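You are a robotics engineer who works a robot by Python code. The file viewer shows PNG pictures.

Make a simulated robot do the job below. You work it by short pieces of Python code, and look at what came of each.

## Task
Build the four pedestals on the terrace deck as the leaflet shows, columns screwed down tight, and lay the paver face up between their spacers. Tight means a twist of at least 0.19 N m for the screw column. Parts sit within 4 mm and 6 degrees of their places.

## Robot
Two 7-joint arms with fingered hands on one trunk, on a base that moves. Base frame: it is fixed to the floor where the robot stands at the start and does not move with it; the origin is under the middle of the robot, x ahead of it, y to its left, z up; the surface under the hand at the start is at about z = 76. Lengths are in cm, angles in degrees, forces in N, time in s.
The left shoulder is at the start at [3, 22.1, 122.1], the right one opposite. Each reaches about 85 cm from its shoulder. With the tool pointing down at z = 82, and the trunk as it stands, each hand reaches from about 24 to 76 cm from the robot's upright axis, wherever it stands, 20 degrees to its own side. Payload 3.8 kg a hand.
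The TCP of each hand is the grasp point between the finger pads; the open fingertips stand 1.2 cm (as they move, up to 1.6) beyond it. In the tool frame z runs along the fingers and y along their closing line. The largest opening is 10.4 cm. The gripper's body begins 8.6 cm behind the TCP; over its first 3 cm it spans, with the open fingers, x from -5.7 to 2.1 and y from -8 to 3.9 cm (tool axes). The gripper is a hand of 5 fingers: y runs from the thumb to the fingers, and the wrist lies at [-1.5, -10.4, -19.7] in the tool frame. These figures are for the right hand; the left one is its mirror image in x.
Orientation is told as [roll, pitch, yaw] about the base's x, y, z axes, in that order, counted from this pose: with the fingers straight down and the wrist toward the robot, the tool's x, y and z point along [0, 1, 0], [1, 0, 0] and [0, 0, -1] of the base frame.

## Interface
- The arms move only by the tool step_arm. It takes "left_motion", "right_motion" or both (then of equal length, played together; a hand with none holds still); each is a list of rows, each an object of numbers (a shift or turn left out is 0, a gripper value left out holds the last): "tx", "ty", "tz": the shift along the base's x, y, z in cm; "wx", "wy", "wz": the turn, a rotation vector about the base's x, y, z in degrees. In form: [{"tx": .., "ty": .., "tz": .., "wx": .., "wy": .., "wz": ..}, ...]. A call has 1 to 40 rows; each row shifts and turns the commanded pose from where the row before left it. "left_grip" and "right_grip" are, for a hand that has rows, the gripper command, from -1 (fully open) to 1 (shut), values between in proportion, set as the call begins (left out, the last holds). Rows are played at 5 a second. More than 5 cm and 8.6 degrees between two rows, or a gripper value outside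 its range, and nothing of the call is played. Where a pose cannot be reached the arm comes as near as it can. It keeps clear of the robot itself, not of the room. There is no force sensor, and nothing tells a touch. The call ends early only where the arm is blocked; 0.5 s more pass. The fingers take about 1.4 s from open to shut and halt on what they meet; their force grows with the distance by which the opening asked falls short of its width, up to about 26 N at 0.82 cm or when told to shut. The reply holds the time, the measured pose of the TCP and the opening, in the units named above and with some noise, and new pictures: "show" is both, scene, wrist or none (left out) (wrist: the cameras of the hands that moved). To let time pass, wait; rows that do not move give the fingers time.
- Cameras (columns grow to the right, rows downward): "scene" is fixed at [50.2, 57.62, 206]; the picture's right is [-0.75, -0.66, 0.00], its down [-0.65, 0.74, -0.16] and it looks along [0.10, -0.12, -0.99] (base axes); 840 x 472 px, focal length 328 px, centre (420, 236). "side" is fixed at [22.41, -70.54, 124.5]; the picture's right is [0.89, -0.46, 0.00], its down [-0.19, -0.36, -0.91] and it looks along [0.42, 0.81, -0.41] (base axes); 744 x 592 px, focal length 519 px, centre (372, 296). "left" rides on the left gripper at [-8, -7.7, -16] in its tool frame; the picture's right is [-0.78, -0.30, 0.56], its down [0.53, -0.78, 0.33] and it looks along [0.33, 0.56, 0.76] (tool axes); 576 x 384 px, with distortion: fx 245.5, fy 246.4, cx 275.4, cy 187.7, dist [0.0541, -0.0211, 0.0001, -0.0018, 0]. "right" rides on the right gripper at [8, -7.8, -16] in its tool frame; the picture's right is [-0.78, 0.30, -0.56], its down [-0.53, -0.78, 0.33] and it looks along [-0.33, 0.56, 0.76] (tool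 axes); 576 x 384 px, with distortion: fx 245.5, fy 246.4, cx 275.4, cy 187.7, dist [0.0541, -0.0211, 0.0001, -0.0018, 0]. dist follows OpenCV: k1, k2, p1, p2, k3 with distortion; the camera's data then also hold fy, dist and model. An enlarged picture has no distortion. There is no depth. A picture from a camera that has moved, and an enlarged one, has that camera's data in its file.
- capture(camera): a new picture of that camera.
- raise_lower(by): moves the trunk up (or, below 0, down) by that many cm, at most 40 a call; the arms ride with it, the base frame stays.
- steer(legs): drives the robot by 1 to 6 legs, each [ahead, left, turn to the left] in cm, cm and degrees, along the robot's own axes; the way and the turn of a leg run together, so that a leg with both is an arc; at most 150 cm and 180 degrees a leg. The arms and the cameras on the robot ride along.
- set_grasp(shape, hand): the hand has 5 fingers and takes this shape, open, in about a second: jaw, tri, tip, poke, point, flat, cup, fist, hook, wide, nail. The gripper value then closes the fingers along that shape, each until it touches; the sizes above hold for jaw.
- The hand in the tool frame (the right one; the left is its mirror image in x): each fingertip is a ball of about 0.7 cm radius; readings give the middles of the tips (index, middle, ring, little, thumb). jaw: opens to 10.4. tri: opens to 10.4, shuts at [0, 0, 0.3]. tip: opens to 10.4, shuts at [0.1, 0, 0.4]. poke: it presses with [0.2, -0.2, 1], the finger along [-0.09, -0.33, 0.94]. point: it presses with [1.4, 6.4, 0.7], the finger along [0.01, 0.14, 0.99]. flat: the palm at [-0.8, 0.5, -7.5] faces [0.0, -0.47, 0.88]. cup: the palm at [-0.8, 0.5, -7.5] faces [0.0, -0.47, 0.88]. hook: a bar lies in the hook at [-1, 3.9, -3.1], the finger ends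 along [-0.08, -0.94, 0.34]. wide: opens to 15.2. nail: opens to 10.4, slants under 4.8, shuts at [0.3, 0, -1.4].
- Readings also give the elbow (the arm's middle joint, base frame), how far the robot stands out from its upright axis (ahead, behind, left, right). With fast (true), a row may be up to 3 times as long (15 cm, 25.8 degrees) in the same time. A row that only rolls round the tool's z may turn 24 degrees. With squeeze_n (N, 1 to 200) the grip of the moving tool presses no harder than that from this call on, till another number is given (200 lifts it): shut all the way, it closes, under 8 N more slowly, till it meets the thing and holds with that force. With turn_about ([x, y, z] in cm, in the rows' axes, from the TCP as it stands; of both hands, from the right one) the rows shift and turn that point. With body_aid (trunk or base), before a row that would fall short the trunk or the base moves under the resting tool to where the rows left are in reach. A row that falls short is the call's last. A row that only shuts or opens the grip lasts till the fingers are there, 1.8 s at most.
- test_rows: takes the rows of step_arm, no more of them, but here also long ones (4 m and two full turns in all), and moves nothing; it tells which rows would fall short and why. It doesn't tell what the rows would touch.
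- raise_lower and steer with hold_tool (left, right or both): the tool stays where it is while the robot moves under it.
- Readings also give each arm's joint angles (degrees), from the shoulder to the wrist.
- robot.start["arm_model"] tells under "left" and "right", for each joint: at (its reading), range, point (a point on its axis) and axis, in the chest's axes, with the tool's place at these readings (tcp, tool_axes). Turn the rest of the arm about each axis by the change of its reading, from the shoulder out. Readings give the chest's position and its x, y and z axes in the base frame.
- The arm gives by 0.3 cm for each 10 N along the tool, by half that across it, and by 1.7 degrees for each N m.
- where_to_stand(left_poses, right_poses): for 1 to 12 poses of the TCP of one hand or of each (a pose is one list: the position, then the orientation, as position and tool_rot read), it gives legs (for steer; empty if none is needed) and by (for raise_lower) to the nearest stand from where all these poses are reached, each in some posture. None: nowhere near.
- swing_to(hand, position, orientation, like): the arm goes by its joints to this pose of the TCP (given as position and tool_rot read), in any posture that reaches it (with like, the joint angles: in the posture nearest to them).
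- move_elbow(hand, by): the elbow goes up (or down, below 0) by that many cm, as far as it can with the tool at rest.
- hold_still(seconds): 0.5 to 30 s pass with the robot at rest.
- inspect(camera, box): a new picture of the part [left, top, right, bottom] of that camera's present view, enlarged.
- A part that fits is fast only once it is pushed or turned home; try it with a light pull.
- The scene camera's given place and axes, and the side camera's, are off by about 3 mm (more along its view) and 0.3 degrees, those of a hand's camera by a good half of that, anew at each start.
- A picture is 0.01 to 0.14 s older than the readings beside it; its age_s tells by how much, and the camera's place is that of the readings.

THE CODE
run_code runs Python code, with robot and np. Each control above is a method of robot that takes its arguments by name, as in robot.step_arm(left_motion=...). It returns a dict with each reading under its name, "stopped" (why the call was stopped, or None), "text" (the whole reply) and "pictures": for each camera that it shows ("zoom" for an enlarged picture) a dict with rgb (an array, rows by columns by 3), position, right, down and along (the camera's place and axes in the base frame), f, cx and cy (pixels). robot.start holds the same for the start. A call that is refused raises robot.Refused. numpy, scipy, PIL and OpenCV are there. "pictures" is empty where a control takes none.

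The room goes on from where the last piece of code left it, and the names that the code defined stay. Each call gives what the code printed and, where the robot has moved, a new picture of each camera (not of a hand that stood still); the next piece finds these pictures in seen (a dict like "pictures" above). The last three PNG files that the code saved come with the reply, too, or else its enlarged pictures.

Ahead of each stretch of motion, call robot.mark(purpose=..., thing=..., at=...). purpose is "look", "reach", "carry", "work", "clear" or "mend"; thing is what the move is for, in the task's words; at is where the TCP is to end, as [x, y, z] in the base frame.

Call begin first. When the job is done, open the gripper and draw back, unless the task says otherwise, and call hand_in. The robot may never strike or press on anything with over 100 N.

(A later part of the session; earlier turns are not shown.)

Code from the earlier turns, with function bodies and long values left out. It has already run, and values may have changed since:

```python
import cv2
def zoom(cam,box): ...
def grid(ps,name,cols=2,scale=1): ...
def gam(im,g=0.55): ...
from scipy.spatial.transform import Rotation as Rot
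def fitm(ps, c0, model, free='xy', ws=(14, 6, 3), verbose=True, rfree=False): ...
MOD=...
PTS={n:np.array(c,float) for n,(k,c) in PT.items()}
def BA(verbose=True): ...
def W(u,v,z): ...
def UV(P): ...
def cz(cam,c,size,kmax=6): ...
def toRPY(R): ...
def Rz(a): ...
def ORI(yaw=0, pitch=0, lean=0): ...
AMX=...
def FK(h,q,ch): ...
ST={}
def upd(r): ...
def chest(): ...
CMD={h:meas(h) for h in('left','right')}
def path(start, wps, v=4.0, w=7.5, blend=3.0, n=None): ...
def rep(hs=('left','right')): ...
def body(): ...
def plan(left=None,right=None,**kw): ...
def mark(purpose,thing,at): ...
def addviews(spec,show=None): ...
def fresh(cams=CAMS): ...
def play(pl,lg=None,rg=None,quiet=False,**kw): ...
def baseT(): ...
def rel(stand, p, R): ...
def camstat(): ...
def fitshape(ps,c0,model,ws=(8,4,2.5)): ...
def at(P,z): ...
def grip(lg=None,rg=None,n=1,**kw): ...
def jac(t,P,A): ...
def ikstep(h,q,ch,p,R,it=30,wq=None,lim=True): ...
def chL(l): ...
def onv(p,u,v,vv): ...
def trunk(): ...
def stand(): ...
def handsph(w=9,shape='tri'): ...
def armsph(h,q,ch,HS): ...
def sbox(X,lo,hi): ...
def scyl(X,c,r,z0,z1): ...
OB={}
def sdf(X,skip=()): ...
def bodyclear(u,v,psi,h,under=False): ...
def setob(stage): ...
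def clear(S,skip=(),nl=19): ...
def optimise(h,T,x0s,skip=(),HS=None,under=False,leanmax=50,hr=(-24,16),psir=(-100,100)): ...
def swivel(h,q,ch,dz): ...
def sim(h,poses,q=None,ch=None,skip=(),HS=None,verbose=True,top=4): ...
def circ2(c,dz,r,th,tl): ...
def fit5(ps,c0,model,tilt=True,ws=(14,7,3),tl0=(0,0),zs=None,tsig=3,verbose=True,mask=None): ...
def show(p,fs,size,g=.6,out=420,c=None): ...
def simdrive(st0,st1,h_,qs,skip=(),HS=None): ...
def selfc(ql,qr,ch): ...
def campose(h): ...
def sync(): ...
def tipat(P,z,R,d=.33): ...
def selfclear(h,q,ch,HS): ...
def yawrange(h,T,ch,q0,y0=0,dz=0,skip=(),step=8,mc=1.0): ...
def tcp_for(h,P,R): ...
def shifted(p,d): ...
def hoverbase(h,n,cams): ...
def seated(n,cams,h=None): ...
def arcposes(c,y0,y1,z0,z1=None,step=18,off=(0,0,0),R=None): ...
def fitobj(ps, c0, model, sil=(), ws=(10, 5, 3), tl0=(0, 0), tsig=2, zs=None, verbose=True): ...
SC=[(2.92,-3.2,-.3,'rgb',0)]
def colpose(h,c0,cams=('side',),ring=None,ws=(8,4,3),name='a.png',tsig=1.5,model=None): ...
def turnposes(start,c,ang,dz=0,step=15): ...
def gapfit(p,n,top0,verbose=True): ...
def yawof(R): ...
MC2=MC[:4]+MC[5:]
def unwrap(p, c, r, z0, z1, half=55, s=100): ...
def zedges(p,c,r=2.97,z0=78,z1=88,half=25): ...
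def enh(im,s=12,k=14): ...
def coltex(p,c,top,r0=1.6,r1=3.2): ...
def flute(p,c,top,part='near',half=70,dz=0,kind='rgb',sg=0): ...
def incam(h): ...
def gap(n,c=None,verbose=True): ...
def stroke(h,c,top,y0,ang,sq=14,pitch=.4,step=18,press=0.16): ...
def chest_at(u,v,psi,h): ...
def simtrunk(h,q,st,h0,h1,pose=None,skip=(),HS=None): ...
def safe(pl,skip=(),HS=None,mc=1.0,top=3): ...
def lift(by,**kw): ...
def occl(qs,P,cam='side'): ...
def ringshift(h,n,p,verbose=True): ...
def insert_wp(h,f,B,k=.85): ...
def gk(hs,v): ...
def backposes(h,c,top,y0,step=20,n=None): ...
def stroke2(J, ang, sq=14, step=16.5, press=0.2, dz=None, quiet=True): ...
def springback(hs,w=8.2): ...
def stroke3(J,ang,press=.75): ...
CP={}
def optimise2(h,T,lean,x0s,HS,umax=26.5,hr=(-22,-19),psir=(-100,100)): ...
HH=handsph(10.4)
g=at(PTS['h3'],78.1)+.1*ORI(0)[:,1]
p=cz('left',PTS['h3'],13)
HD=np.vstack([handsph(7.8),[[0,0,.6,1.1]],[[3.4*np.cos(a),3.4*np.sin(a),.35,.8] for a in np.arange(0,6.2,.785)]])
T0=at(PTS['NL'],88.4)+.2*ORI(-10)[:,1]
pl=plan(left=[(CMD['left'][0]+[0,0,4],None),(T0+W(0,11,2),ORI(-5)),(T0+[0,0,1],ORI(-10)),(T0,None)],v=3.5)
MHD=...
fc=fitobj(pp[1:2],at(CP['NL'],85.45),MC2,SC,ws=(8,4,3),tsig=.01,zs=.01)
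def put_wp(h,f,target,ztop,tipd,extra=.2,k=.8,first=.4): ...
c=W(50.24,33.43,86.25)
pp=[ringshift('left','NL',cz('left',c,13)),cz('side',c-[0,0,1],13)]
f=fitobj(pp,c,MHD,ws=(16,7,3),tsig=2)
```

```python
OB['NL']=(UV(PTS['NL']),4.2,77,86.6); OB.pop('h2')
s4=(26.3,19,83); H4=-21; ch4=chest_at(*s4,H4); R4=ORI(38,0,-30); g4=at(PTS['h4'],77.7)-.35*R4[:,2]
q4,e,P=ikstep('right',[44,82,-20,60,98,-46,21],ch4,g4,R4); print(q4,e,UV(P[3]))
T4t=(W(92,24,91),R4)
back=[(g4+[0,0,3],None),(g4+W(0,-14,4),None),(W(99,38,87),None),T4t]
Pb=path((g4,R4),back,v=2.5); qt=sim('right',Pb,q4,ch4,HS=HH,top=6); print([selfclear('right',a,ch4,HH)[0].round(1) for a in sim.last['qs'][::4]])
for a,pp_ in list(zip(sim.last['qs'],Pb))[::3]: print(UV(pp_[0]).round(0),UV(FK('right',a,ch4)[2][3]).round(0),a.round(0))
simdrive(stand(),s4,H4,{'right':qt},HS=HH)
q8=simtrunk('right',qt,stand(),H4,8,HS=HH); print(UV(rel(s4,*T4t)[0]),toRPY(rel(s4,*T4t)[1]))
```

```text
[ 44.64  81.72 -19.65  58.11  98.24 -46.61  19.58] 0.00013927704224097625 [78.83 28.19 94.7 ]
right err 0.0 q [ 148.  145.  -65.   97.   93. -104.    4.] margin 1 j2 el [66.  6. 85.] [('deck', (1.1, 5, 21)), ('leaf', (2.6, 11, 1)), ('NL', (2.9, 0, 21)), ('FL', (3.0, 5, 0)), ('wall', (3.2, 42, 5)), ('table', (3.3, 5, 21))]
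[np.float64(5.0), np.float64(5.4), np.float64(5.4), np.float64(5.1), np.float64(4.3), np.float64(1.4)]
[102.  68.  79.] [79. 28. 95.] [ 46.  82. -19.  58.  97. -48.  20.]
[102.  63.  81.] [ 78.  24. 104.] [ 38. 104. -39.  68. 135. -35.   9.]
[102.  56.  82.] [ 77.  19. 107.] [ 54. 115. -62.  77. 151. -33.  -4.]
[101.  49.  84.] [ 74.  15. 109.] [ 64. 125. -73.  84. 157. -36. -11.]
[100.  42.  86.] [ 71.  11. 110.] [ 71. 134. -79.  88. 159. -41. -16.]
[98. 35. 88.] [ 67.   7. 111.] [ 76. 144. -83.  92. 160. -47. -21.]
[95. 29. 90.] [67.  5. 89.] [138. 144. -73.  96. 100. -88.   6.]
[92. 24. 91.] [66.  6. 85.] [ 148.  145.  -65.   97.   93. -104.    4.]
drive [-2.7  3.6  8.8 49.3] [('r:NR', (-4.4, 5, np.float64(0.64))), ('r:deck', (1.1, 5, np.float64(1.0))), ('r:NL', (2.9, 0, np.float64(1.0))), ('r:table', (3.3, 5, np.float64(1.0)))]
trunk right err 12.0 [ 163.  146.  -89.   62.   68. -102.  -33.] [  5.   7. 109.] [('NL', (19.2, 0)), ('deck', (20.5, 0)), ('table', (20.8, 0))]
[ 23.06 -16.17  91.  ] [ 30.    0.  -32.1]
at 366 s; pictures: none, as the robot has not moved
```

```python
def twist(st0,st1,n=24):
    a=np.radians(st1[2]-st0[2]); d=np.array(st1[:2])-st0[:2]; out=[]
    for f in np.linspace(0,1,n):
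        if abs(a)<1e-3: p=np.array(st0[:2])+f*d
        else: p=np.array(st0[:2])+Rz(np.degrees(a*(f-1)/2))[:2,:2]@d*np.sin(a*f/2)/np.sin(a/2)
        out.append((p[0],p[1],st0[2]+f*(st1[2]-st0[2])))
    return out
def simdrive(st0,st1,h_,qs,skip=(),HS=None,top=4):
    worst={}; bc=[]; bu=[]
    for i,st in enumerate(twist(st0,st1)):
        ch=chest_at(*st,h_); bc.append(bodyclear(*st,h_)); bu.append(bodyclear(*st,h_,True)[0])
        for h,q in qs.items():
            for k,d in clear(armsph(h,q,ch,handsph(9) if HS is None else HS[h] if isinstance(HS,dict) else HS)[0],skip).items():
                kk=h[0]+':'+k
                if kk not in worst or d.min()<worst[kk][0]: worst[kk]=(round(float(d.min()),1),int(d.argmin()),i)
    print('drive',np.min(bc,0).round(1),'under',round(min(bu),1),sorted(worst.items(),key=lambda a:a[1][0])[:top]); return min(v[0] for v in worst.values())
qlo=sim('right',path((g4,R4),[(g4+[0,0,3],None)],v=1),q4,ch4,HS=HH)
qhi=sim('right',path((g4+[0,0,3],R4),[(g4+W(-1,-1,11),None)],v=1),qlo,ch4,HS=HH)
s4a=(26,-2,83)
simdrive(stand(),s4a,H4,{'right':qhi},HS=HH); simdrive(s4a,s4,H4,{'right':qlo},HS=HH,top=6)
Tin=rel(s4,g4+W(-1,-1,11),R4); print(UV(Tin[0]),yawof(Tin[1]))
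ch3=chest_at(*stand(),H4)
for dz in(0,-10,-20):
    q=swivel('right',ST['right_joint angles'],chest(),dz) if dz else ST['right_joint angles']; print(dz,np.round(q))
    q=simtrunk('right',q,stand(),8,H4,HS=HH)
    q=sim('right',path(CMD['right'],[(W(58,-10,94),None),Tin]),q,ch3,HS=HH); print(abs(np.diff(sim.last['qs'],axis=0)).max(),'want',qhi.round(0),UV(FK('right',qhi,ch3)[2][3]))
```

```text
right err 0.0 q [ 48.  83. -19.  59.  96. -51.  21.] margin 56 j4 el [79. 28. 95.] [('leaf', (2.3, 11, 3)), ('FL', (2.9, 5, 0)), ('NL', (2.9, 0, 3)), ('wall', (3.2, 42, 3))]
right err 0.0 q [ 55.  86. -16.  63.  92. -60.  26.] margin 54 j6 el [79. 27. 98.] [('leaf', (0.5, 11, 9)), ('NL', (2.9, 0, 9)), ('wall', (3.2, 42, 0)), ('FL', (3.6, 5, 0))]
drive [-1.4  3.7  7.4 49.3] under 3.0 [('r:wall', (2.7, 35, 19)), ('r:FR', (3.6, 29, 8)), ('r:NR', (3.8, 0, 23)), ('r:paver', (6.0, 37, 7))]
drive [-1.7  3.6  7.4 74.1] under 2.7 [('r:leaf', (2.3, 11, 23)), ('r:NL', (2.9, 0, 23)), ('r:wall', (3.2, 42, 23)), ('r:FR', (3.3, 5, 0)), ('r:FL', (3.4, 5, 23)), ('r:NR', (3.8, 0, 0))]
[ 67.09 -19.97  89.  ] -45.50999999999999
0 [-29. 123. -28. 106.  66.  13.  40.]
trunk right err 0.0 [ 64. 145. -46. 119. -31.  51. 142.] [  7.   8. 116.] [('NR', (7.5, 33)), ('NL', (19.2, 0)), ('deck', (19.8, 27))]
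right err 0.0 q [  1. 127. -29.  63.   6.  36. 170.] margin 1 j7 el [ 29.   2. 113.] [('paver', (6.4, 37, 13)), ('NR', (7.6, 33, 0)), ('table', (15.8, 23, 13)), ('FR', (18.2, 33, 5))]
13.05254437905226 want [ 55.  86. -16.  63.  92. -60.  26.] [24.9  -2.95 97.67]
-10 [ 47.  99. -79. 106. -80.  20. 162.]
trunk right err 0.0 [ 77. 135. -48. 119. -47.  59. 154.] [  6.   4. 110.] [('NR', (7.5, 33)), ('NL', (19.2, 0)), ('deck', (19.8, 27))]
right err 0.0 q [  1. 128. -29.  63.   7.  36. 169.] margin 2 j7 el [ 29.   2. 113.] [('paver', (6.4, 37, 13)), ('NR', (7.6, 33, 0)), ('table', (15.8, 23, 13)), ('FR', (18.2, 33, 5))]
14.295566264161959 want [ 55.  86. -16.  63.  92. -60.  26.] [24.9  -2.95 97.67]
-20 [ 106.  102. -130.  106.  -90.   30.  164.]
trunk right err 0.0 [127. 117. -72. 119. -73.  85. 170.] [10. -1. 96.] [('NR', (7.5, 33)), ('NL', (19.2, 0)), ('deck', (19.8, 27))]
right err 0.0 q [  1. 127. -29.  63.   6.  36. 170.] margin 1 j7 el [ 29.   2. 113.] [('paver', (6.4, 37, 13)), ('NR', (7.6, 33, 0)), ('table', (15.8, 23, 13)), ('FR', (18.2, 33, 5))]
77.64393616027562 want [ 55.  86. -16.  63.  92. -60.  26.] [24.9  -2.95 97.67]
at 366 s; pictures: none, as the robot has not moved
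```

```python
import inspect as _i
rep()
```

```text
left uv [50.41 33.27 86.05] err [ 0.12 -0.09  0.12] rot [ 0.21 -0.01  0.09] open 7.77 elb [ 35.97  68.48 112.94] q [55.5, 1.6, -96.2, 83.1, 16.8, -74.5, 85.8]
right uv [48.08  1.85 93.97] err [ 0.02 -0.03  0.03] rot [-0.07  0.02  0.  ] open 8.19 elb [ 21.5    0.99 142.09] q [-29.3, 123.2, -27.6, 105.6, 65.9, 12.7, 39.9]
at 366 s; pictures: none, as the robot has not moved
```

```python
print(OB); print({k:UV(v).round(2) for k,v in PTS.items()}); print(UV(g4), s4, H4)
from PIL import Image
for c in ['scene','side','left']:
    p=robot.capture(camera=c)['pictures'][c]; Image.fromarray(p['rgb']).save('now_%s.png'%c)
```

```text
{'FR': (array([80.68,  2.98, 78.36]), 3.0, 77, 85.5), 'FL': (array([80.71, 33.41, 78.36]), 3.0, 77, 85.5), 'NR': (array([50.25,  3.02, 78.36]), 3.0, 77, 85.5), 'NL': (array([50.33, 33.43, 78.29]), 4.2, 77, 86.6)}
{'FR': array([80.76,  2.9 , 78.29]), 'NR': array([50.28,  2.96, 78.29]), 'FL': array([80.8 , 33.39, 78.29]), 'NL': array([50.33, 33.43, 78.29]), 'p1': array([ 57.51, -12.55,  77.53]), 'p2': array([ 57.49, -22.04,  77.53]), 'p3': array([ 57.48, -31.54,  77.53]), 'p4': array([ 57.46, -41.03,  77.53]), 'c1': array([ 47.47, -12.66,  81.41]), 'c2': array([94.65, -2.43, 81.41]), 'c3': array([104.73,  -3.06,  81.41]), 'c4': array([ 88.08, -47.44,  81.41]), 'b1': array([100.72,  14.28,  76.53]), 'b2': array([101.2 ,  30.89,  76.53]), 'b3': array([104.39,  50.24,  76.53]), 'b4': array([60.74, 74.17, 76.53]), 'h1': array([ 70.1 , -46.48,  78.09]), 'h2': array([66.85, 57.93, 78.09]), 'h3': array([52.14, 58.73, 78.09]), 'h4': array([101.64,  68.45,  78.09]), 'x1': array([ 67.55, -12.62,  79.09]), 'x3': array([ 67.56, -28.63,  79.1 ]), 'x4': array([ 67.58, -36.66,  79.08])}
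[101.75  68.31  78.  ] (26.3, 19, 83) -21
at 366 s; pictures: now_scene.png, now_side.png, now_left.png
```

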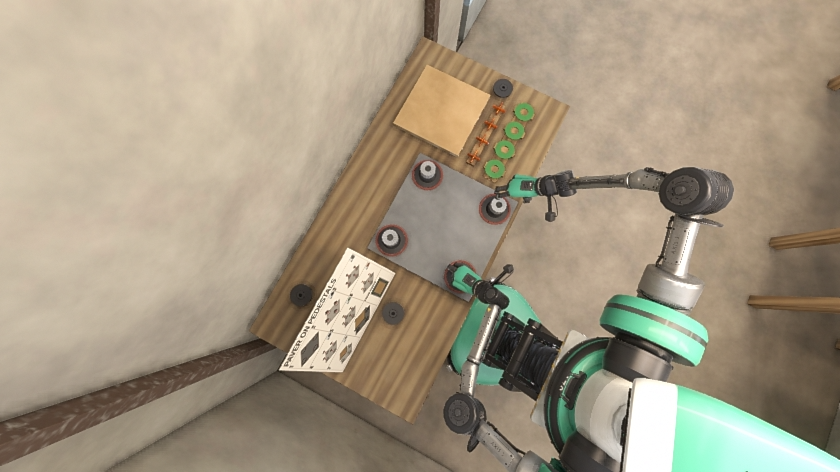

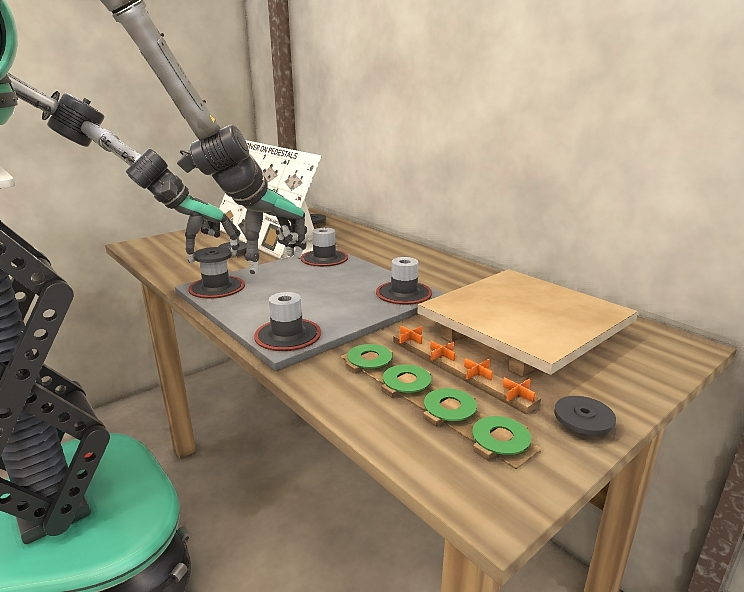

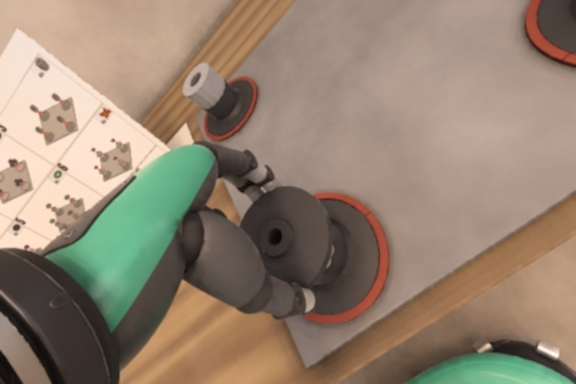

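```python
z=zoom('scene',[270,240,410,380]); im=np.rot90(z['rgb'],-1); Image.fromarray(im).save('leaf.png')
print(UV(CMD['left'][0]), yawof(CMD['left'][1]))
for yw in (-50,-60,-70,-80):
    R2=ORI(yw); g2=at(PTS['h2'],78.1)+.1*R2[:,1]
    p0=CMD['left'][0]
    pl=plan(left=[(p0+[0,0,4.5],None),(at((p0+g2)/2,90),ORI((yw-10)/2)),(at(g2,84),R2),(g2,R2)])
    print(yw,len(pl['left'])); sim('left',pl['left'],skip=('NL',),HS=HH,top=5); print(sim.last['mg'].round(0))
```

```text
[50.29 33.36 85.93] -10.00057518972586
-50 12
left err 0.0 q [ 59.  23. -94.  50. 102. -25. -38.] margin 25 j2 el [ 36.  79. 115.] [('leaf', (1.7, 37, 11)), ('wedge', (1.7, 37, 11)), ('table', (6.1, 27, 11)), ('deck', (13.6, 27, 0)), ('FL', (15.1, 32, 6))]
[100.  26.  44.  48.  62.  38.  86.]
-60 12
left err 0.0 q [ 57.  20. -88.  42. 111. -34. -60.] margin 25 j2 el [ 36.  77. 115.] [('leaf', (2.3, 37, 11)), ('wedge', (2.3, 37, 11)), ('table', (6.1, 27, 11)), ('deck', (13.6, 27, 0)), ('FL', (15.1, 36, 6))]
[99. 26. 45. 40. 53. 38. 86.]
-70 12
left err 0.0 q [ 57.  13. -84.  29. 117. -44. -79.] margin 25 j2 el [ 37.  74. 115.] [('leaf', (2.5, 43, 11)), ('wedge', (2.5, 43, 11)), ('table', (6.1, 27, 11)), ('deck', (13.6, 27, 0)), ('FL', (15.2, 36, 6))]
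[98. 26. 44. 27. 47. 38. 86.]
-80 13
left err 1.0 q [ 59.   9. -88.  21. 125. -51. -92.] margin 18 j4 el [ 38.  72. 115.] [('leaf', (3.6, 43, 12)), ('wedge', (3.6, 43, 12)), ('table', (6.5, 27, 12)), ('deck', (13.7, 27, 0)), ('FL', (15.3, 36, 7))]
[97. 26. 44. 19. 39. 38. 80.]
at 366 s; pictures: leaf.png
```

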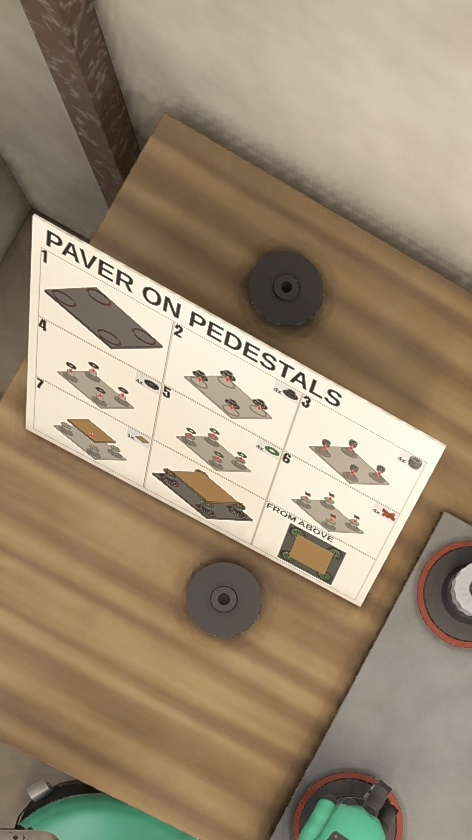

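```python
R2=ORI(-58); g2=at(PTS['h2'],78.1)+.1*R2[:,1]; p0=CMD['left'][0]
mark('clear','head',p0+[0,0,4.5])
grip(lg=-1)
pl=plan(left=[(p0+[0,0,4.2],None),(at((p0+g2)/2,89.5),ORI(-36)),(at(g2,82.5),R2)])
mark('reach','head',g2)
if safe(pl,skip=('NL',),HS=HH): play(pl)
sync()
ps=[cz('left',PTS['h2'],14),cz('scene',PTS['h2'],16)]
f=fitobj(ps[:1],PTS['h2'],MHD,ws=(14,7,3),tsig=.2,zs=.01)
grid([show(p,[f],14) for p in ps]+[cv2.resize(gam(cz('side',PTS['NL']+[0,0,6],16),.7),(530,420))],'a.png',3)
```

```text
left uv [50.34 33.18 85.94] err [ 0.05 -0.18  0.01] rot [0.23 0.09 0.09] open 9.87 elb [ 36.32  68.44 112.92] q [55.4, 1.5, -96.2, 82.8, 16.8, -74.5, 85.8]
left tips [[-0.87, 5.74, 0.28], [0.96, 5.94, 0.46], [2.48, -0.71, -5.5], [3.65, -0.91, -6.18], [-0.04, -5.87, 0.15]]
left err 0.0 q [ 64.  27. -94.  56. 106. -32. -45.] margin 25 j2 el [ 37.  81. 118.] [('leaf', (4.4, 37, 9)), ('wedge', (4.4, 37, 9)), ('table', (10.5, 27, 9))]
left uv [67.07 57.66 82.44] err [ 0.17 -0.18 -0.06] rot [-0.08 -0.05  0.09] open 9.87 elb [ 36.72  80.95 117.26] q [62.3, 26.5, -91.0, 55.3, 103.7, -33.1, -44.6]
uv [66.69 58.01 78.1 ] tilt [-0.21 -0.27] inl 215 259
at 373 s; pictures: scene, left, side, a.png
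```

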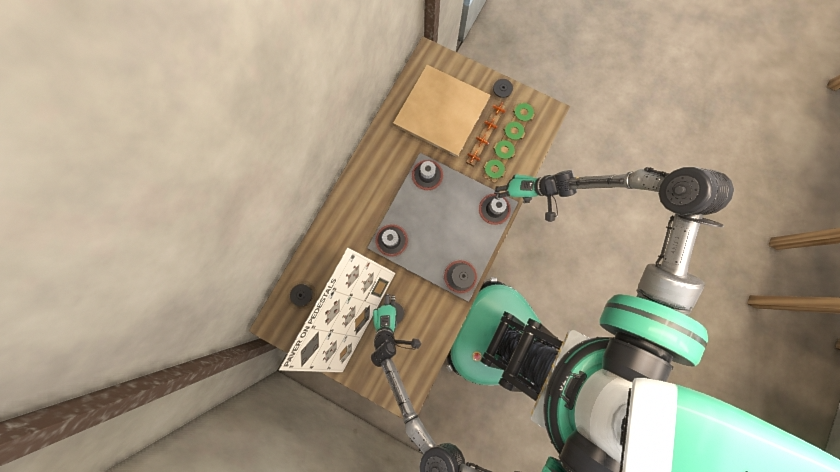

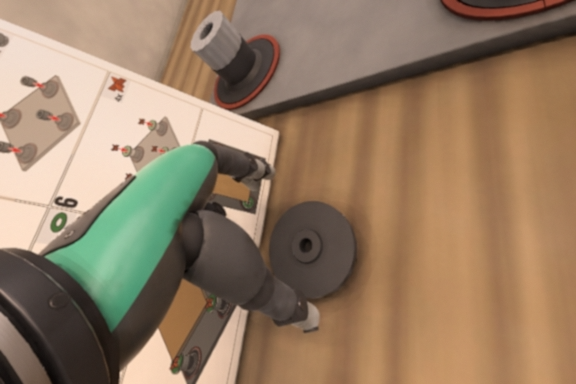

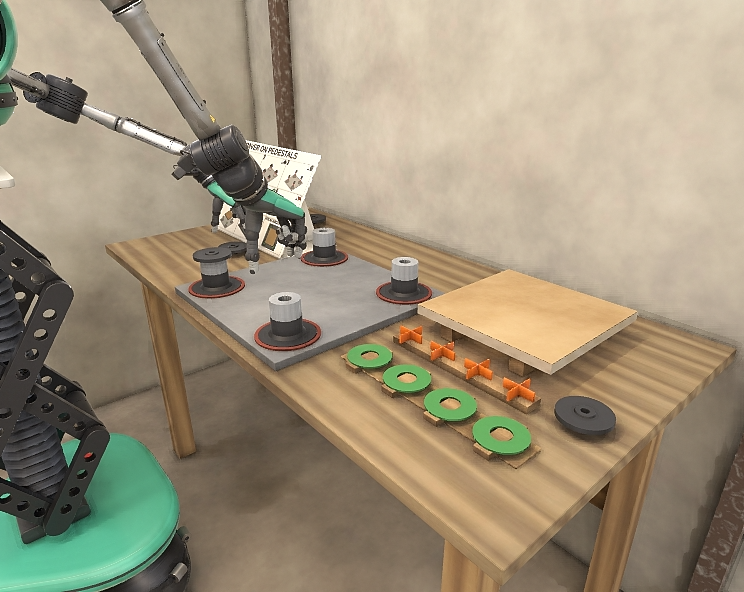

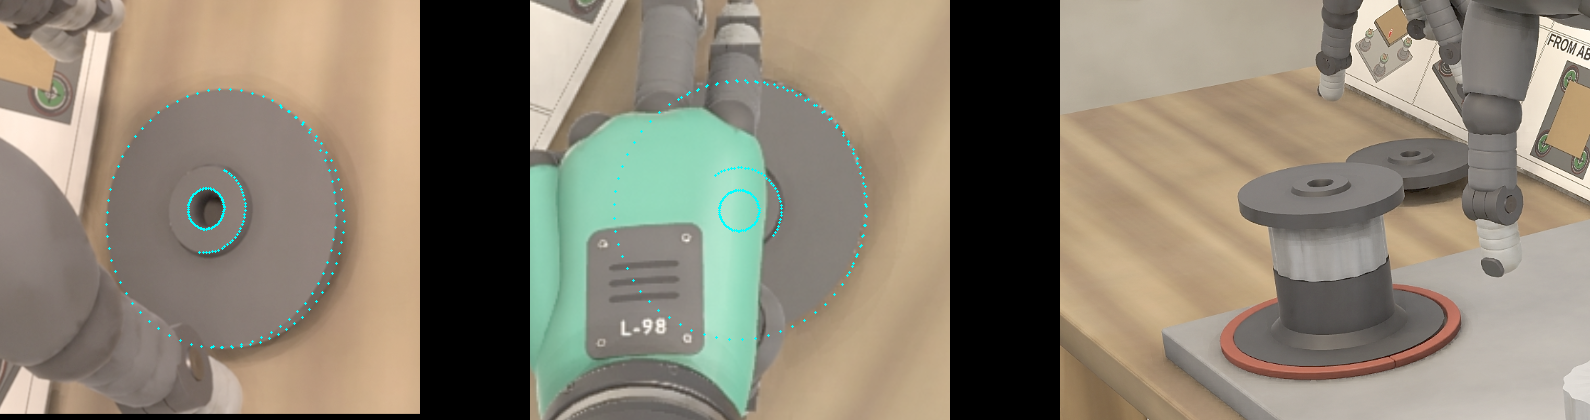

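```python
g2=at(.7*f['c']+.3*PTS['h2'],78.1)+.1*R2[:,1]
pl=plan(left=[(at(g2,80.5),R2),(g2,R2)],v=2.0,blend=0)
if safe(pl,HS=HH):
    play(pl); grip(lg=1,squeeze_n=10)
    sync()
    ps=[cz('left',PTS['h2'],14),cz('side',PTS['h2'],16)]
    f=fitobj(ps[:1],PTS['h2'],MHD,ws=(14,7,3),tsig=.5,zs=.05)
    grid([show(p,[f],14) for p in ps],'a.png',2)
```

```text
left err 0.0 q [ 57.  21. -87.  44. 108. -33. -56.] margin 42 j4 el [ 36.  78. 115.] [('leaf', (2.3, 37, 3)), ('wedge', (2.3, 37, 3)), ('table', (6.1, 27, 3))]
left uv [66.81 57.76 78.24] err [ 0.02 -0.14  0.14] rot [-0.03 -0.14  0.09] open 9.87 elb [ 36.15  78.01 114.38] q [56.6, 20.7, -86.3, 44.2, 106.6, -32.9, -54.9]
left uv [66.81 57.81 78.23] err [ 0.02 -0.09  0.13] rot [ 0.14 -0.03 -0.01] open 7.49 elb [ 36.15  78.01 114.38] q [56.6, 20.8, -86.4, 44.3, 106.6, -32.9, -54.8]
left tips [[-0.85, 4.89, 0.46], [0.98, 4.74, 0.4], [2.51, -0.72, -5.74], [3.63, -0.79, -6.27], [0.04, -4.39, 0.32]]
uv [67.   57.6  78.12] tilt [-0.53  0.75] inl 192 239
at 376 s; pictures: scene, left, side, a.png
```

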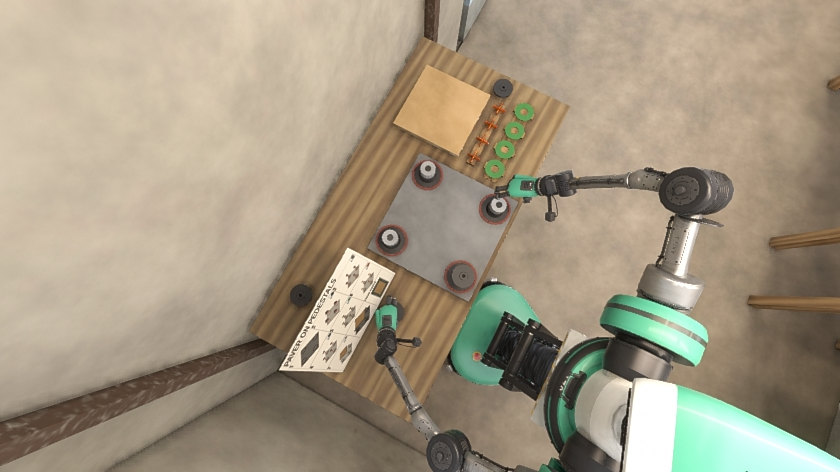

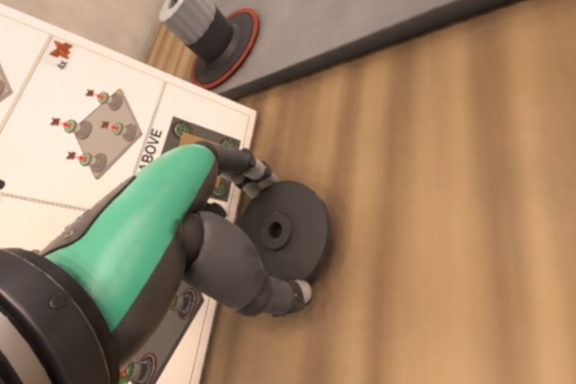

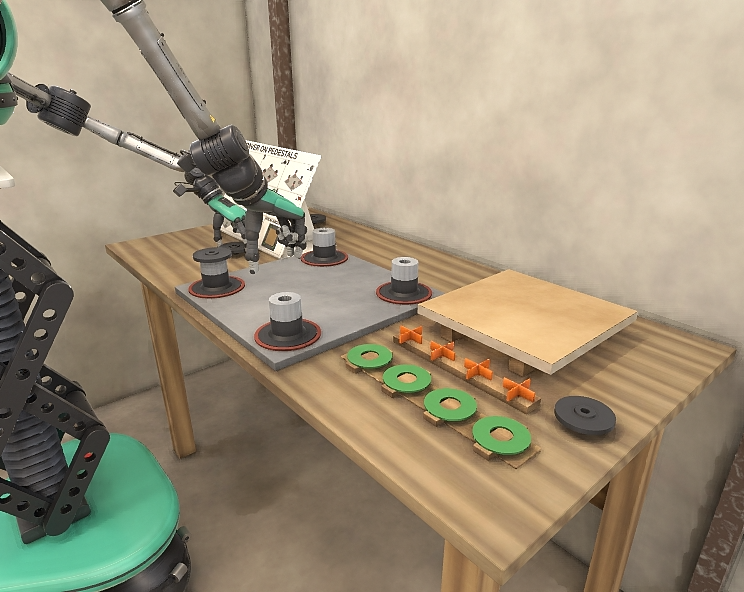

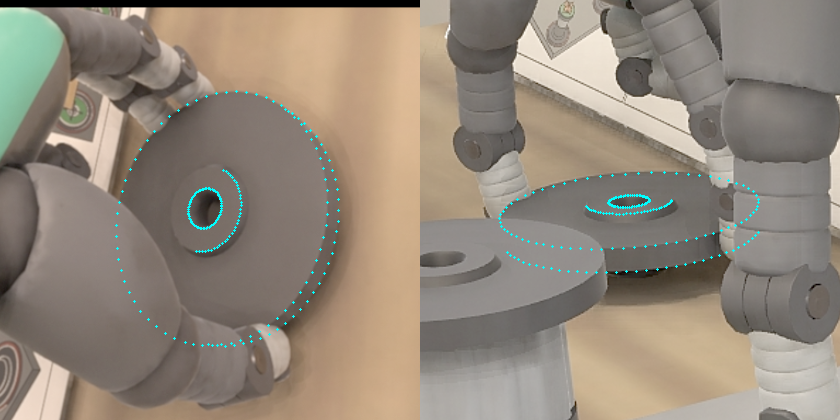

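```python
OB['pads']=None; del OB['pads']
st=stand(); print(st, trunk())
print([k for k in ('Tin','qhi','qlo','q4','R4','s4a','s5') if k in globals()])
print(q4, UV(Tin[0]) if isinstance(Tin,tuple) else Tin, qhi, qlo)
p0=CMD['left'][0]
for yw,P in [(-40,(58,60,92.5)),(-20,(56,62,92.5)),(0,(52,66,92.5)),(-20,(50,66,92.5))]:
    pl=plan(left=[(p0+[0,0,3],None),(W(*P),ORI(yw))])
    q=sim('left',pl['left'],HS=HD,top=3)
    q=simtrunk('left',q,st,trunk(),H4,HS=HD)
    simdrive(st,(26,-2,83),H4,{'left':q},HS=HD); simdrive((26,-2,83),s4,H4,{'left':q},HS=HD)
qr=simtrunk('right',ST['right_joint angles'],st,trunk(),H4)
ch=chest_at(*st,H4)
for f_ in np.linspace(0,1,9):
    q=qr+(np.array(qhi)-qr)*f_; S,t,R,P=armsph('right',q,ch,HH); C=clear(S); k=min(C,key=lambda k:C[k].min()); print(UV(t).round(0),UV(P[3]).round(0),k,C[k].min().round(1))
```

```text
(np.float64(10.667982422065826), np.float64(48.539310368427095), np.float64(-0.5099999999999998)) 7.899999999999999
['Tin', 'qhi', 'qlo', 'q4', 'R4', 's4a']
[ 44.64  81.72 -19.65  58.11  98.24 -46.61  19.58] [ 67.09 -19.97  89.  ] [ 54.75  86.39 -16.5   62.68  91.87 -60.04  26.17] [ 48.36  82.59 -19.21  58.7   95.8  -50.51  21.26]
left err 0.0 q [  76.   52. -102.  105.   56.  -35.   28.] margin 39 j4 el [ 32.  92. 125.] [('leaf', (3.4, 43, 0)), ('wedge', (3.4, 43, 0)), ('table', (8.0, 27, 0))]
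trunk left err 0.0 [119.  65. -73. 129.  93. -74.  28.] [ 37.  96. 102.] [('leaf', (17.0, 37)), ('wedge', (17.0, 37)), ('table', (19.6, 6))]
drive [-1.4  3.7  7.4 49.3] under 3.0 [('l:leaf', (17.0, 37, 0)), ('l:wedge', (17.0, 37, 0)), ('l:table', (19.6, 6, 0)), ('l:NL', (20.0, 48, 0))]
drive [-1.7  3.6  7.4 74.1] under 2.7 [('l:NL', (25.2, 48, 0)), ('l:table', (28.6, 33, 23)), ('l:deck', (29.7, 48, 0)), ('l:NR', (35.4, 0, 0))]
left err 0.0 q [ 68.  56. -96. 114.  35. -49.  59.] margin 29 j4 el [ 30.  93. 123.] [('leaf', (3.5, 43, 0)), ('wedge', (3.5, 43, 0)), ('table', (8.2, 27, 0))]
trunk left err 0.0 [113.  66. -63. 137.  83. -87.  51.] [ 36.  96. 100.] [('leaf', (18.3, 37)), ('wedge', (18.3, 37)), ('table', (18.6, 6))]
drive [-1.4  3.7  7.4 49.3] under 3.0 [('l:leaf', (18.3, 37, 0)), ('l:wedge', (18.3, 37, 0)), ('l:table', (18.6, 6, 0)), ('l:NL', (21.3, 47, 0))]
drive [-1.7  3.6  7.4 74.1] under 2.7 [('l:NL', (26.4, 47, 0)), ('l:table', (30.7, 48, 23)), ('l:deck', (31.4, 47, 0)), ('l:NR', (35.4, 0, 0))]
left err 0.0 q [ 60.  63. -91. 124.  23. -64.  80.] margin 19 j4 el [ 27.  95. 122.] [('leaf', (3.5, 43, 0)), ('wedge', (3.5, 43, 0)), ('table', (8.1, 27, 0))]
trunk left err 4.7 [ 168.   69. -114.  141.   93.  -83.   70.] [ 30.  97. 109.] [('table', (17.8, 46)), ('leaf', (17.8, 37)), ('wedge', (17.8, 37))]
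drive [-1.4  3.7  7.4 49.3] under 3.0 [('l:table', (20.6, 0, 0)), ('l:leaf', (21.1, 33, 0)), ('l:wedge', (21.1, 33, 0)), ('l:NL', (24.7, 47, 0))]
drive [-1.7  3.6  7.4 74.1] under 2.7 [('l:NL', (29.8, 47, 0)), ('l:table', (32.8, 0, 19)), ('l:deck', (33.3, 0, 23)), ('l:NR', (35.4, 0, 0))]
left err 0.0 q [ 63.  70. -95. 126.  29. -47.  60.] margin 17 j4 el [ 24.  97. 124.] [('leaf', (3.4, 43, 0)), ('wedge', (3.4, 43, 0)), ('table', (8.0, 27, 0))]
trunk left err 5.8 [ 167.   78. -112.  141.  101.  -78.   44.] [ 28.  98. 105.] [('table', (17.8, 46)), ('leaf', (18.9, 37)), ('wedge', (18.9, 37))]
drive [-1.4  3.7  7.4 49.3] under 3.0 [('l:table', (20.6, 0, 0)), ('l:leaf', (22.5, 37, 0)), ('l:wedge', (22.5, 37, 0)), ('l:wallL', (23.6, 6, 0))]
drive [-1.7  3.6  7.4 74.1] under 2.7 [('l:NL', (30.1, 47, 0)), ('l:table', (32.8, 0, 19)), ('l:deck', (33.3, 0, 23)), ('l:NR', (35.4, 0, 0))]
trunk right err 0.0 [ 64. 145. -46. 119. -31.  51. 142.] [  7.   8. 116.] [('NR', (7.3, 33)), ('NL', (19.2, 0)), ('deck', (19.7, 27))]
[48.  2. 94.] [  7.   8. 116.] NR 7.3
[ 57.   1. 100.] [  9.   5. 115.] NR 11.7
[ 64.  -2. 108.] [ 11.   3. 113.] NR 19.1
[ 67.  -8. 114.] [ 14.   1. 111.] NL 19.2
[ 69. -15. 115.] [ 16.  -1. 109.] NL 19.2
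[ 69. -22. 112.] [ 18.  -2. 106.] NL 19.2
[ 68. -26. 105.] [ 21.  -3. 103.] NL 19.2
[ 68. -25.  96.] [ 23.  -3. 101.] paver 14.6
[ 67. -20.  89.] [25. -3. 98.] paver 6.4
at 376 s; pictures: none, as the robot has not moved
```

```python
ch4=chest_at(*st,H4); tI,RI=FK('right',qhi,ch4)[:2]; print(UV(tI),yawof(RI))
q0=np.array(ST['right_joint angles']); opts={}
for Pm in [(52,-8,95),(55,-10,95),(50,-5,97),(55,-14,97),(58,-12,97)]:
    poses=path((tI,RI),[(W(*Pm),RI)])
    print(Pm); q=sim('right',poses,q=qhi,ch=ch4,HS=HH,top=2)
    qm=simtrunk('right',q,st,H4,trunk(),HS=HH); opts[Pm]=qm
    tr=[]
    for f_ in np.linspace(0,1,9):
        q=q0+(qm-q0)*f_; S,t,R,P=armsph('right',q,chest(),HH); C=clear(S); tr.append(np.r_[UV(t),min(c.min() for c in C.values())])
    print(np.array(tr).round(0).astype(int).tolist())
```

```text
[ 67.09 -19.97  89.  ] -45.50983054021433
(52, -8, 95)
right err 0.0 q [ 70. 139. -54. 111. 128. -40.  31.] margin 8 j2 el [  7.   5. 113.] [('paver', (7.4, 37, 0)), ('NR', (9.3, 29, 5))]
trunk right err 0.0 [ 39.  98. -77.  94.  51.  -7.  92.] [ 11.  -3. 132.] [('NR', (9.4, 29)), ('NL', (19.2, 0)), ('deck', (20.3, 27))]
[[48, 2, 94, 7], [48, -2, 95, 9], [48, -4, 96, 11], [48, -6, 97, 13], [48, -8, 97, 13], [48, -9, 96, 12], [49, -9, 96, 11], [51, -8, 95, 10], [52, -8, 95, 9]]
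(55, -10, 95)
right err 0.0 q [ 66. 132. -51. 104. 126. -41.  32.] margin 14 j2 el [ 10.   3. 112.] [('paver', (7.4, 37, 0)), ('NR', (10.2, 29, 5))]
trunk right err 0.0 [ 28.  93. -62.  85.  85.  -9.  57.] [ 13.  -3. 130.] [('NR', (10.2, 29)), ('paver', (18.4, 33)), ('NL', (19.2, 0))]
[[48, 2, 94, 7], [49, -2, 95, 10], [50, -5, 96, 11], [50, -7, 97, 12], [51, -9, 97, 13], [51, -10, 97, 12], [52, -11, 96, 12], [53, -11, 96, 11], [55, -10, 95, 10]]
(50, -5, 97)
right err 0.0 q [ 73. 144. -53. 117. 129. -42.  34.] margin 2 j2 el [  4.   7. 113.] [('paver', (7.4, 37, 0)), ('NR', (9.7, 29, 5))]
trunk right err 0.0 [-23. 122. -38. 105. 125.  20.  44.] [ 19.   0. 142.] [('NR', (10.9, 29)), ('NL', (19.2, 0)), ('deck', (20.5, 0))]
[[48, 2, 94, 7], [48, 2, 94, 8], [49, 1, 95, 9], [49, 1, 95, 9], [49, 0, 96, 10], [50, -1, 96, 10], [50, -2, 96, 10], [50, -3, 97, 10], [50, -5, 97, 11]]
(55, -14, 97)
right err 0.0 q [ 66. 127. -48.  93. 128. -47.  26.] margin 19 j2 el [ 11.   2. 111.] [('paver', (7.9, 37, 0)), ('NR', (14.1, 29, 3))]
trunk right err 0.0 [ 44.  92. -75.  78. 116. -14.  24.] [ 13.  -3. 130.] [('NR', (14.2, 29)), ('NL', (19.2, 0)), ('paver', (19.8, 33))]
[[48, 2, 94, 7], [49, -4, 96, 11], [50, -8, 98, 14], [50, -12, 98, 16], [50, -14, 98, 17], [50, -16, 98, 17], [51, -16, 97, 16], [53, -15, 97, 15], [55, -14, 97, 14]]
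(58, -12, 97)
right err 0.0 q [ 62. 125. -43.  94. 123. -46.  33.] margin 22 j2 el [ 13.   1. 111.] [('paver', (7.8, 37, 0)), ('NR', (13.3, 29, 4))]
trunk right err 0.0 [ 34.  88. -61.  77.  98. -17.  40.] [ 15.  -3. 128.] [('NR', (13.3, 29)), ('paver', (17.9, 37)), ('NL', (19.2, 0))]
[[48, 2, 94, 7], [50, -3, 96, 10], [51, -7, 97, 13], [51, -10, 98, 14], [52, -12, 98, 15], [53, -13, 98, 15], [54, -14, 97, 14], [56, -13, 97, 14], [58, -12, 97, 13]]
at 376 s; pictures: none, as the robot has not moved
```

```python
for dz in (0,2,4,6):
    poses=path((tI,RI),[(tI+[0,0,dz+.01],RI)])
    q=sim('right',poses,q=qhi,ch=ch4,HS=HH,top=2)
    qm=simtrunk('right',q,st,H4,trunk(),HS=HH); opts[dz]=qm
    tr=[]
    for f_ in np.linspace(0,1,9):
        q_=q0+(qm-q0)*f_; S,t,R,P=armsph('right',q_,chest(),HH); C=clear(S); tr.append(np.r_[UV(t),min(c.min() for c in C.values())])
    print(np.array(tr).round(0).astype(int).tolist())
    simdrive(st,s4a,H4,{'right':q},HS=HH)
print(AMX['right']['rng'].T)
```

```text
right err 0.0 q [ 55.  86. -16.  63.  92. -60.  26.] margin 54 j6 el [25. -3. 98.] [('paver', (6.4, 37, 0)), ('table', (15.8, 23, 0))]
trunk right err 4.2 [ 53.  49. -45.  13. 109. -31. -12.] [ 29.   6. 119.] [('paver', (6.4, 37)), ('table', (15.8, 23)), ('NR', (16.7, 29))]
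[[48, 2, 94, 7], [53, -9, 98, 14], [55, -18, 100, 21], [54, -25, 101, 24], [54, -29, 99, 23], [54, -30, 96, 21], [56, -28, 93, 17], [60, -24, 90, 12], [66, -18, 90, 9]]
drive [-1.4  3.7  7.4 49.3] under 3.0 [('r:wall', (2.7, 35, 19)), ('r:FR', (3.6, 29, 8)), ('r:NR', (3.8, 0, 23)), ('r:paver', (6.0, 37, 1))]
right err 0.0 q [ 61.  83. -15.  61.  86. -66.  26.] margin 49 j6 el [26. -3. 97.] [('paver', (8.3, 37, 0)), ('table', (17.8, 23, 0))]
trunk right err 3.4 [ 51.  46. -12.  14.  77. -37. -11.] [ 29.   5. 119.] [('paver', (8.3, 37)), ('NR', (17.6, 29)), ('table', (17.8, 23))]
[[48, 2, 94, 7], [56, -7, 100, 14], [59, -16, 105, 23], [60, -25, 109, 30], [58, -31, 109, 30], [57, -33, 106, 29], [58, -32, 101, 23], [61, -27, 96, 17], [66, -18, 92, 10]]
drive [-1.4  3.7  7.4 49.3] under 3.0 [('r:wall', (2.7, 35, 19)), ('r:NR', (3.8, 0, 23)), ('r:FR', (5.0, 5, 22)), ('r:leaf', (7.5, 24, 23))]
right err 0.0 q [ 69.  80. -15.  60.  80. -71.  26.] margin 44 j6 el [27. -3. 97.] [('paver', (7.4, 37, 0)), ('table', (16.8, 23, 0))]
trunk right err 2.6 [ 54.  47. -14.  12.  77. -39. -10.] [ 30.   5. 120.] [('paver', (10.3, 37)), ('NR', (16.9, 5)), ('deck', (17.4, 5))]
[[48, 2, 94, 7], [56, -8, 100, 15], [59, -17, 106, 24], [59, -25, 109, 30], [58, -31, 110, 31], [57, -34, 107, 29], [58, -33, 102, 24], [61, -28, 97, 17], [66, -18, 94, 11]]
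drive [-1.4  3.7  7.4 49.3] under 3.0 [('r:wall', (2.7, 35, 19)), ('r:NR', (3.8, 0, 23)), ('r:FR', (5.1, 5, 22)), ('r:leaf', (8.4, 27, 23))]
right err 0.0 q [ 76.  78. -16.  58.  75. -75.  25.] margin 39 j6 el [29. -2. 97.] [('paver', (7.8, 37, 0)), ('NR', (15.6, 5, 2))]
trunk right err 2.0 [ 55.  48. -16.  15.  76. -41.  -7.] [ 30.   5. 121.] [('paver', (12.2, 37)), ('NR', (15.6, 5)), ('deck', (16.6, 5))]
[[48, 2, 94, 7], [56, -8, 100, 15], [59, -17, 106, 24], [59, -25, 109, 30], [58, -31, 110, 31], [57, -33, 107, 29], [58, -32, 103, 25], [61, -27, 98, 18], [66, -19, 96, 13]]
drive [-1.4  3.7  7.4 49.3] under 3.0 [('r:wall', (2.7, 35, 19)), ('r:NR', (3.8, 0, 23)), ('r:FR', (5.6, 5, 21)), ('r:leaf', (7.8, 27, 23))]
[[ -66.  -23. -147.    2. -164. -115. -172.]
 [ 170.  147.  147.  144.  164.  115.  172.]]
at 376 s; pictures: none, as the robot has not moved
```

```python
Pm=W(60,-14,96.5)
q=sim('right',path((tI,RI),[(Pm,RI)]),q=qhi,ch=ch4,HS=HH,top=2); qm=simtrunk('right',q,st,H4,trunk(),HS=HH)
p0=CMD['left'][0]; PL=W(60,60,92.5)
pl=plan(left=[(p0+[0,0,2.5],None),(PL,ORI(-45))],v=[1.5,3.5])
q=sim('left',pl['left'],HS=HD,top=3); simtrunk('left',q,st,trunk(),H4,HS=HD)
mark('carry','head',PL)
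play(pl)
mark('reach','head behind the leaflet',g4)
r=robot.swing_to(hand='right',position=[float(x) for x in Pm],orientation=[float(x) for x in toRPY(RI)],like=[float(x) for x in qm]); upd(r); print(r['stopped']); sync(); rep(); body(); print(qm.round(0))
```

```text
right err 0.0 q [ 58. 119. -39.  87. 121. -48.  32.] margin 27 j2 el [ 15.  -0. 110.] [('paver', (8.0, 37, 0)), ('NR', (14.7, 29, 3))]
trunk right err 0.0 [ 36.  81. -57.  67. 104. -21.  29.] [ 17.  -2. 126.] [('NR', (14.6, 29)), ('paver', (16.4, 37)), ('NL', (19.2, 0))]
left err 0.0 q [  78.   50. -103.   99.   68.  -32.   14.] margin 43 j3 el [ 33.  91. 125.] [('leaf', (2.9, 43, 0)), ('wedge', (2.9, 43, 0)), ('table', (7.0, 27, 0))]
trunk left err 0.0 [120.  63. -75. 124.  96. -72.  19.] [ 37.  95. 102.] [('leaf', (15.5, 37)), ('wedge', (15.5, 37)), ('table', (19.7, 6))]
left uv [60.06 59.88 92.46] err [ 0.06 -0.12 -0.04] rot [ 0.14 -0.28 -0.41] open 7.57 elb [ 33.42  90.81 125.05] q [77.8, 49.3, -103.4, 98.2, 68.2, -31.8, 13.6]
None
left uv [60.08 59.89 92.44] err [-0.04 -0.04  0.01] rot [-0.02 -0.01  0.01] open 7.57 elb [ 33.42  90.81 125.05] q [78.6, 49.3, -103.9, 98.3, 68.7, -31.8, 13.5]
right uv [ 60.04 -13.9   96.53] err [ 0.06 -0.02  0.02] rot [-0.01 -0.02  0.04] open 8.19 elb [ 16.69  -2.24 125.51] q [30.6, 81.5, -51.1, 67.1, 103.0, -21.8, 28.8]
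base uv [10.67 48.54] head -0.51 chest [  8.36  48.66 130.35] bow 1.1 [-37.4, 8.2] [55.7, 37.1, 49.7, 70.6] t 380.4
[ 36.  81. -57.  67. 104. -21.  29.]
at 380 s; pictures: scene, right, left, side
```

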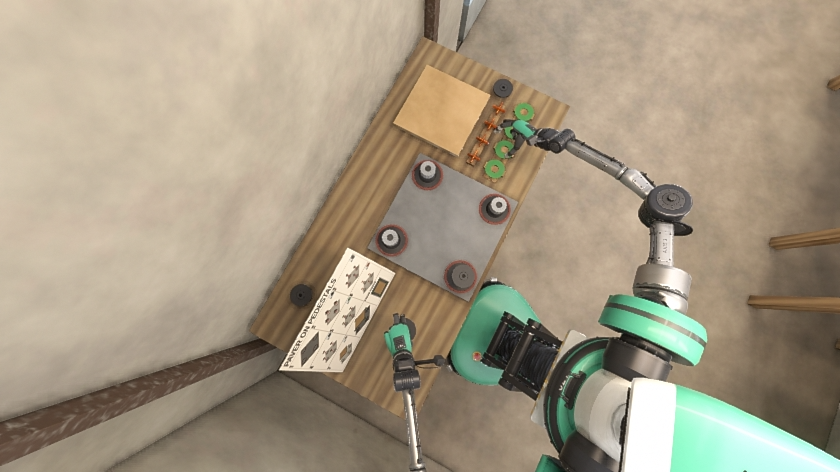

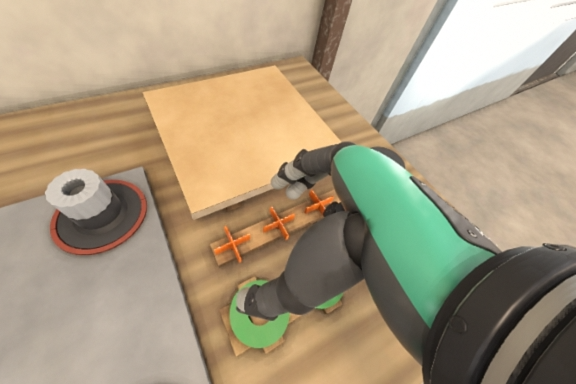

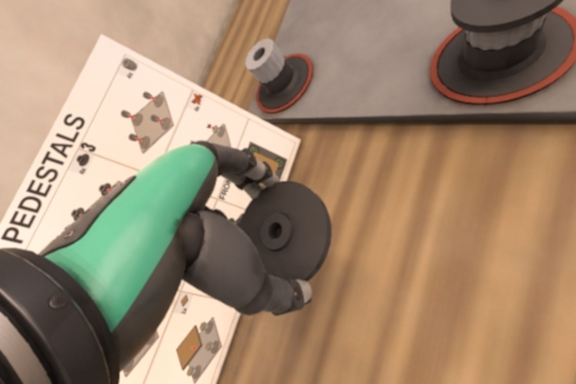

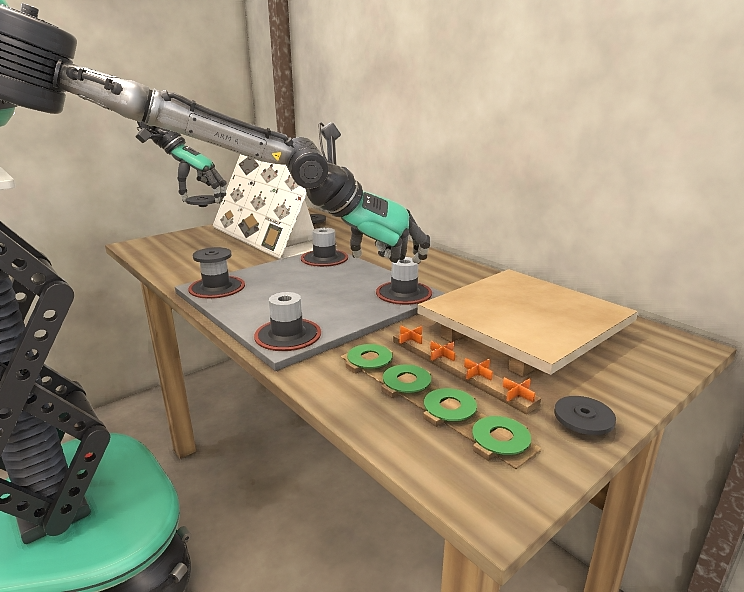

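```python
VPAV=[cz('right',W(88,-24,81.5),48),cz('right',W(67.5,-18,79),20),cz('right',PTS['FR'],17),cz('right',PTS['p1'],14)]
q=simtrunk('right',ST['right_joint angles'],st,trunk(),H4,HS=HH); q=sim('right',path(CMD['right'],[(tI,RI)]),q=q,ch=ch4,HS=HH)
lift(H4-trunk()); sync(); rep(); print(trunk(), chest()[0]-chest_at(*stand(),trunk())[0])
pl=plan(right=[(tI+[0,0,.5],RI)])
safe(pl,HS=HH); q=sim.last['qs'][-1]; simdrive(stand(),s4a,trunk(),{'right':q,'left':ST['left_joint angles']},HS={'right':HH,'left':HD},top=6)
grid([cv2.resize(p['rgb'],None,fx=.6,fy=.6,interpolation=cv2.INTER_AREA) for p in VPAV[:2]],'a.png',2)
```

```text
trunk right err 0.0 [ 54. 122. -39.  87. 126. -46.  29.] [ 15.   0. 111.] [('NR', (14.9, 29)), ('paver', (16.7, 37)), ('NL', (19.2, 0))]
right err 0.0 q [ 19. 100.  -0.  63. 114. -49.  23.] margin 28 j2 el [ 24.  -3. 103.] [('paver', (6.4, 37, 3)), ('NR', (14.8, 29, 0)), ('table', (15.8, 23, 3)), ('NL', (19.2, 0, 0))]
base uv [10.67 48.54] head -0.51 chest [18.07 48.55 99.53] bow 20.6 [-8.5, 37.1] [55.7, 37.1, 53.7, 70.6] t 385.5
left uv [60.13 59.94 92.51] err [-0.03 -0.03  0.01] rot [-0.02 -0.03 -0.03] open 7.63 elb [ 37.44  95.41 101.94] q [122.5, 63.1, -76.9, 123.0, 96.4, -71.2, 18.6]
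right uv [ 60.1  -14.07  96.53] err [ 0.06 -0.05 -0.05] rot [-0.02 -0.03 -0.02] open 8.19 elb [ 15.57   0.15 110.17] q [57.5, 120.2, -38.8, 87.0, 122.9, -47.5, 30.7]
-21.0 [ 0.24  0.29 -0.1 ]
right err 0.0 q [ 19.  96.   7.  62. 107. -53.  24.] margin 29 j2 el [ 24.  -3. 101.] [('paver', (6.9, 37, 3)), ('NR', (15.0, 29, 0)), ('table', (16.3, 23, 3))]
drive [-1.4  3.7  7.4 49.3] under 3.0 [('r:wall', (2.6, 35, 19)), ('r:NR', (3.8, 0, 23)), ('r:FR', (4.4, 29, 9)), ('r:leaf', (6.9, 24, 23)), ('r:paver', (6.9, 37, 1)), ('r:deck', (10.9, 0, 19))]
at 385 s; pictures: scene, side, a.png
```

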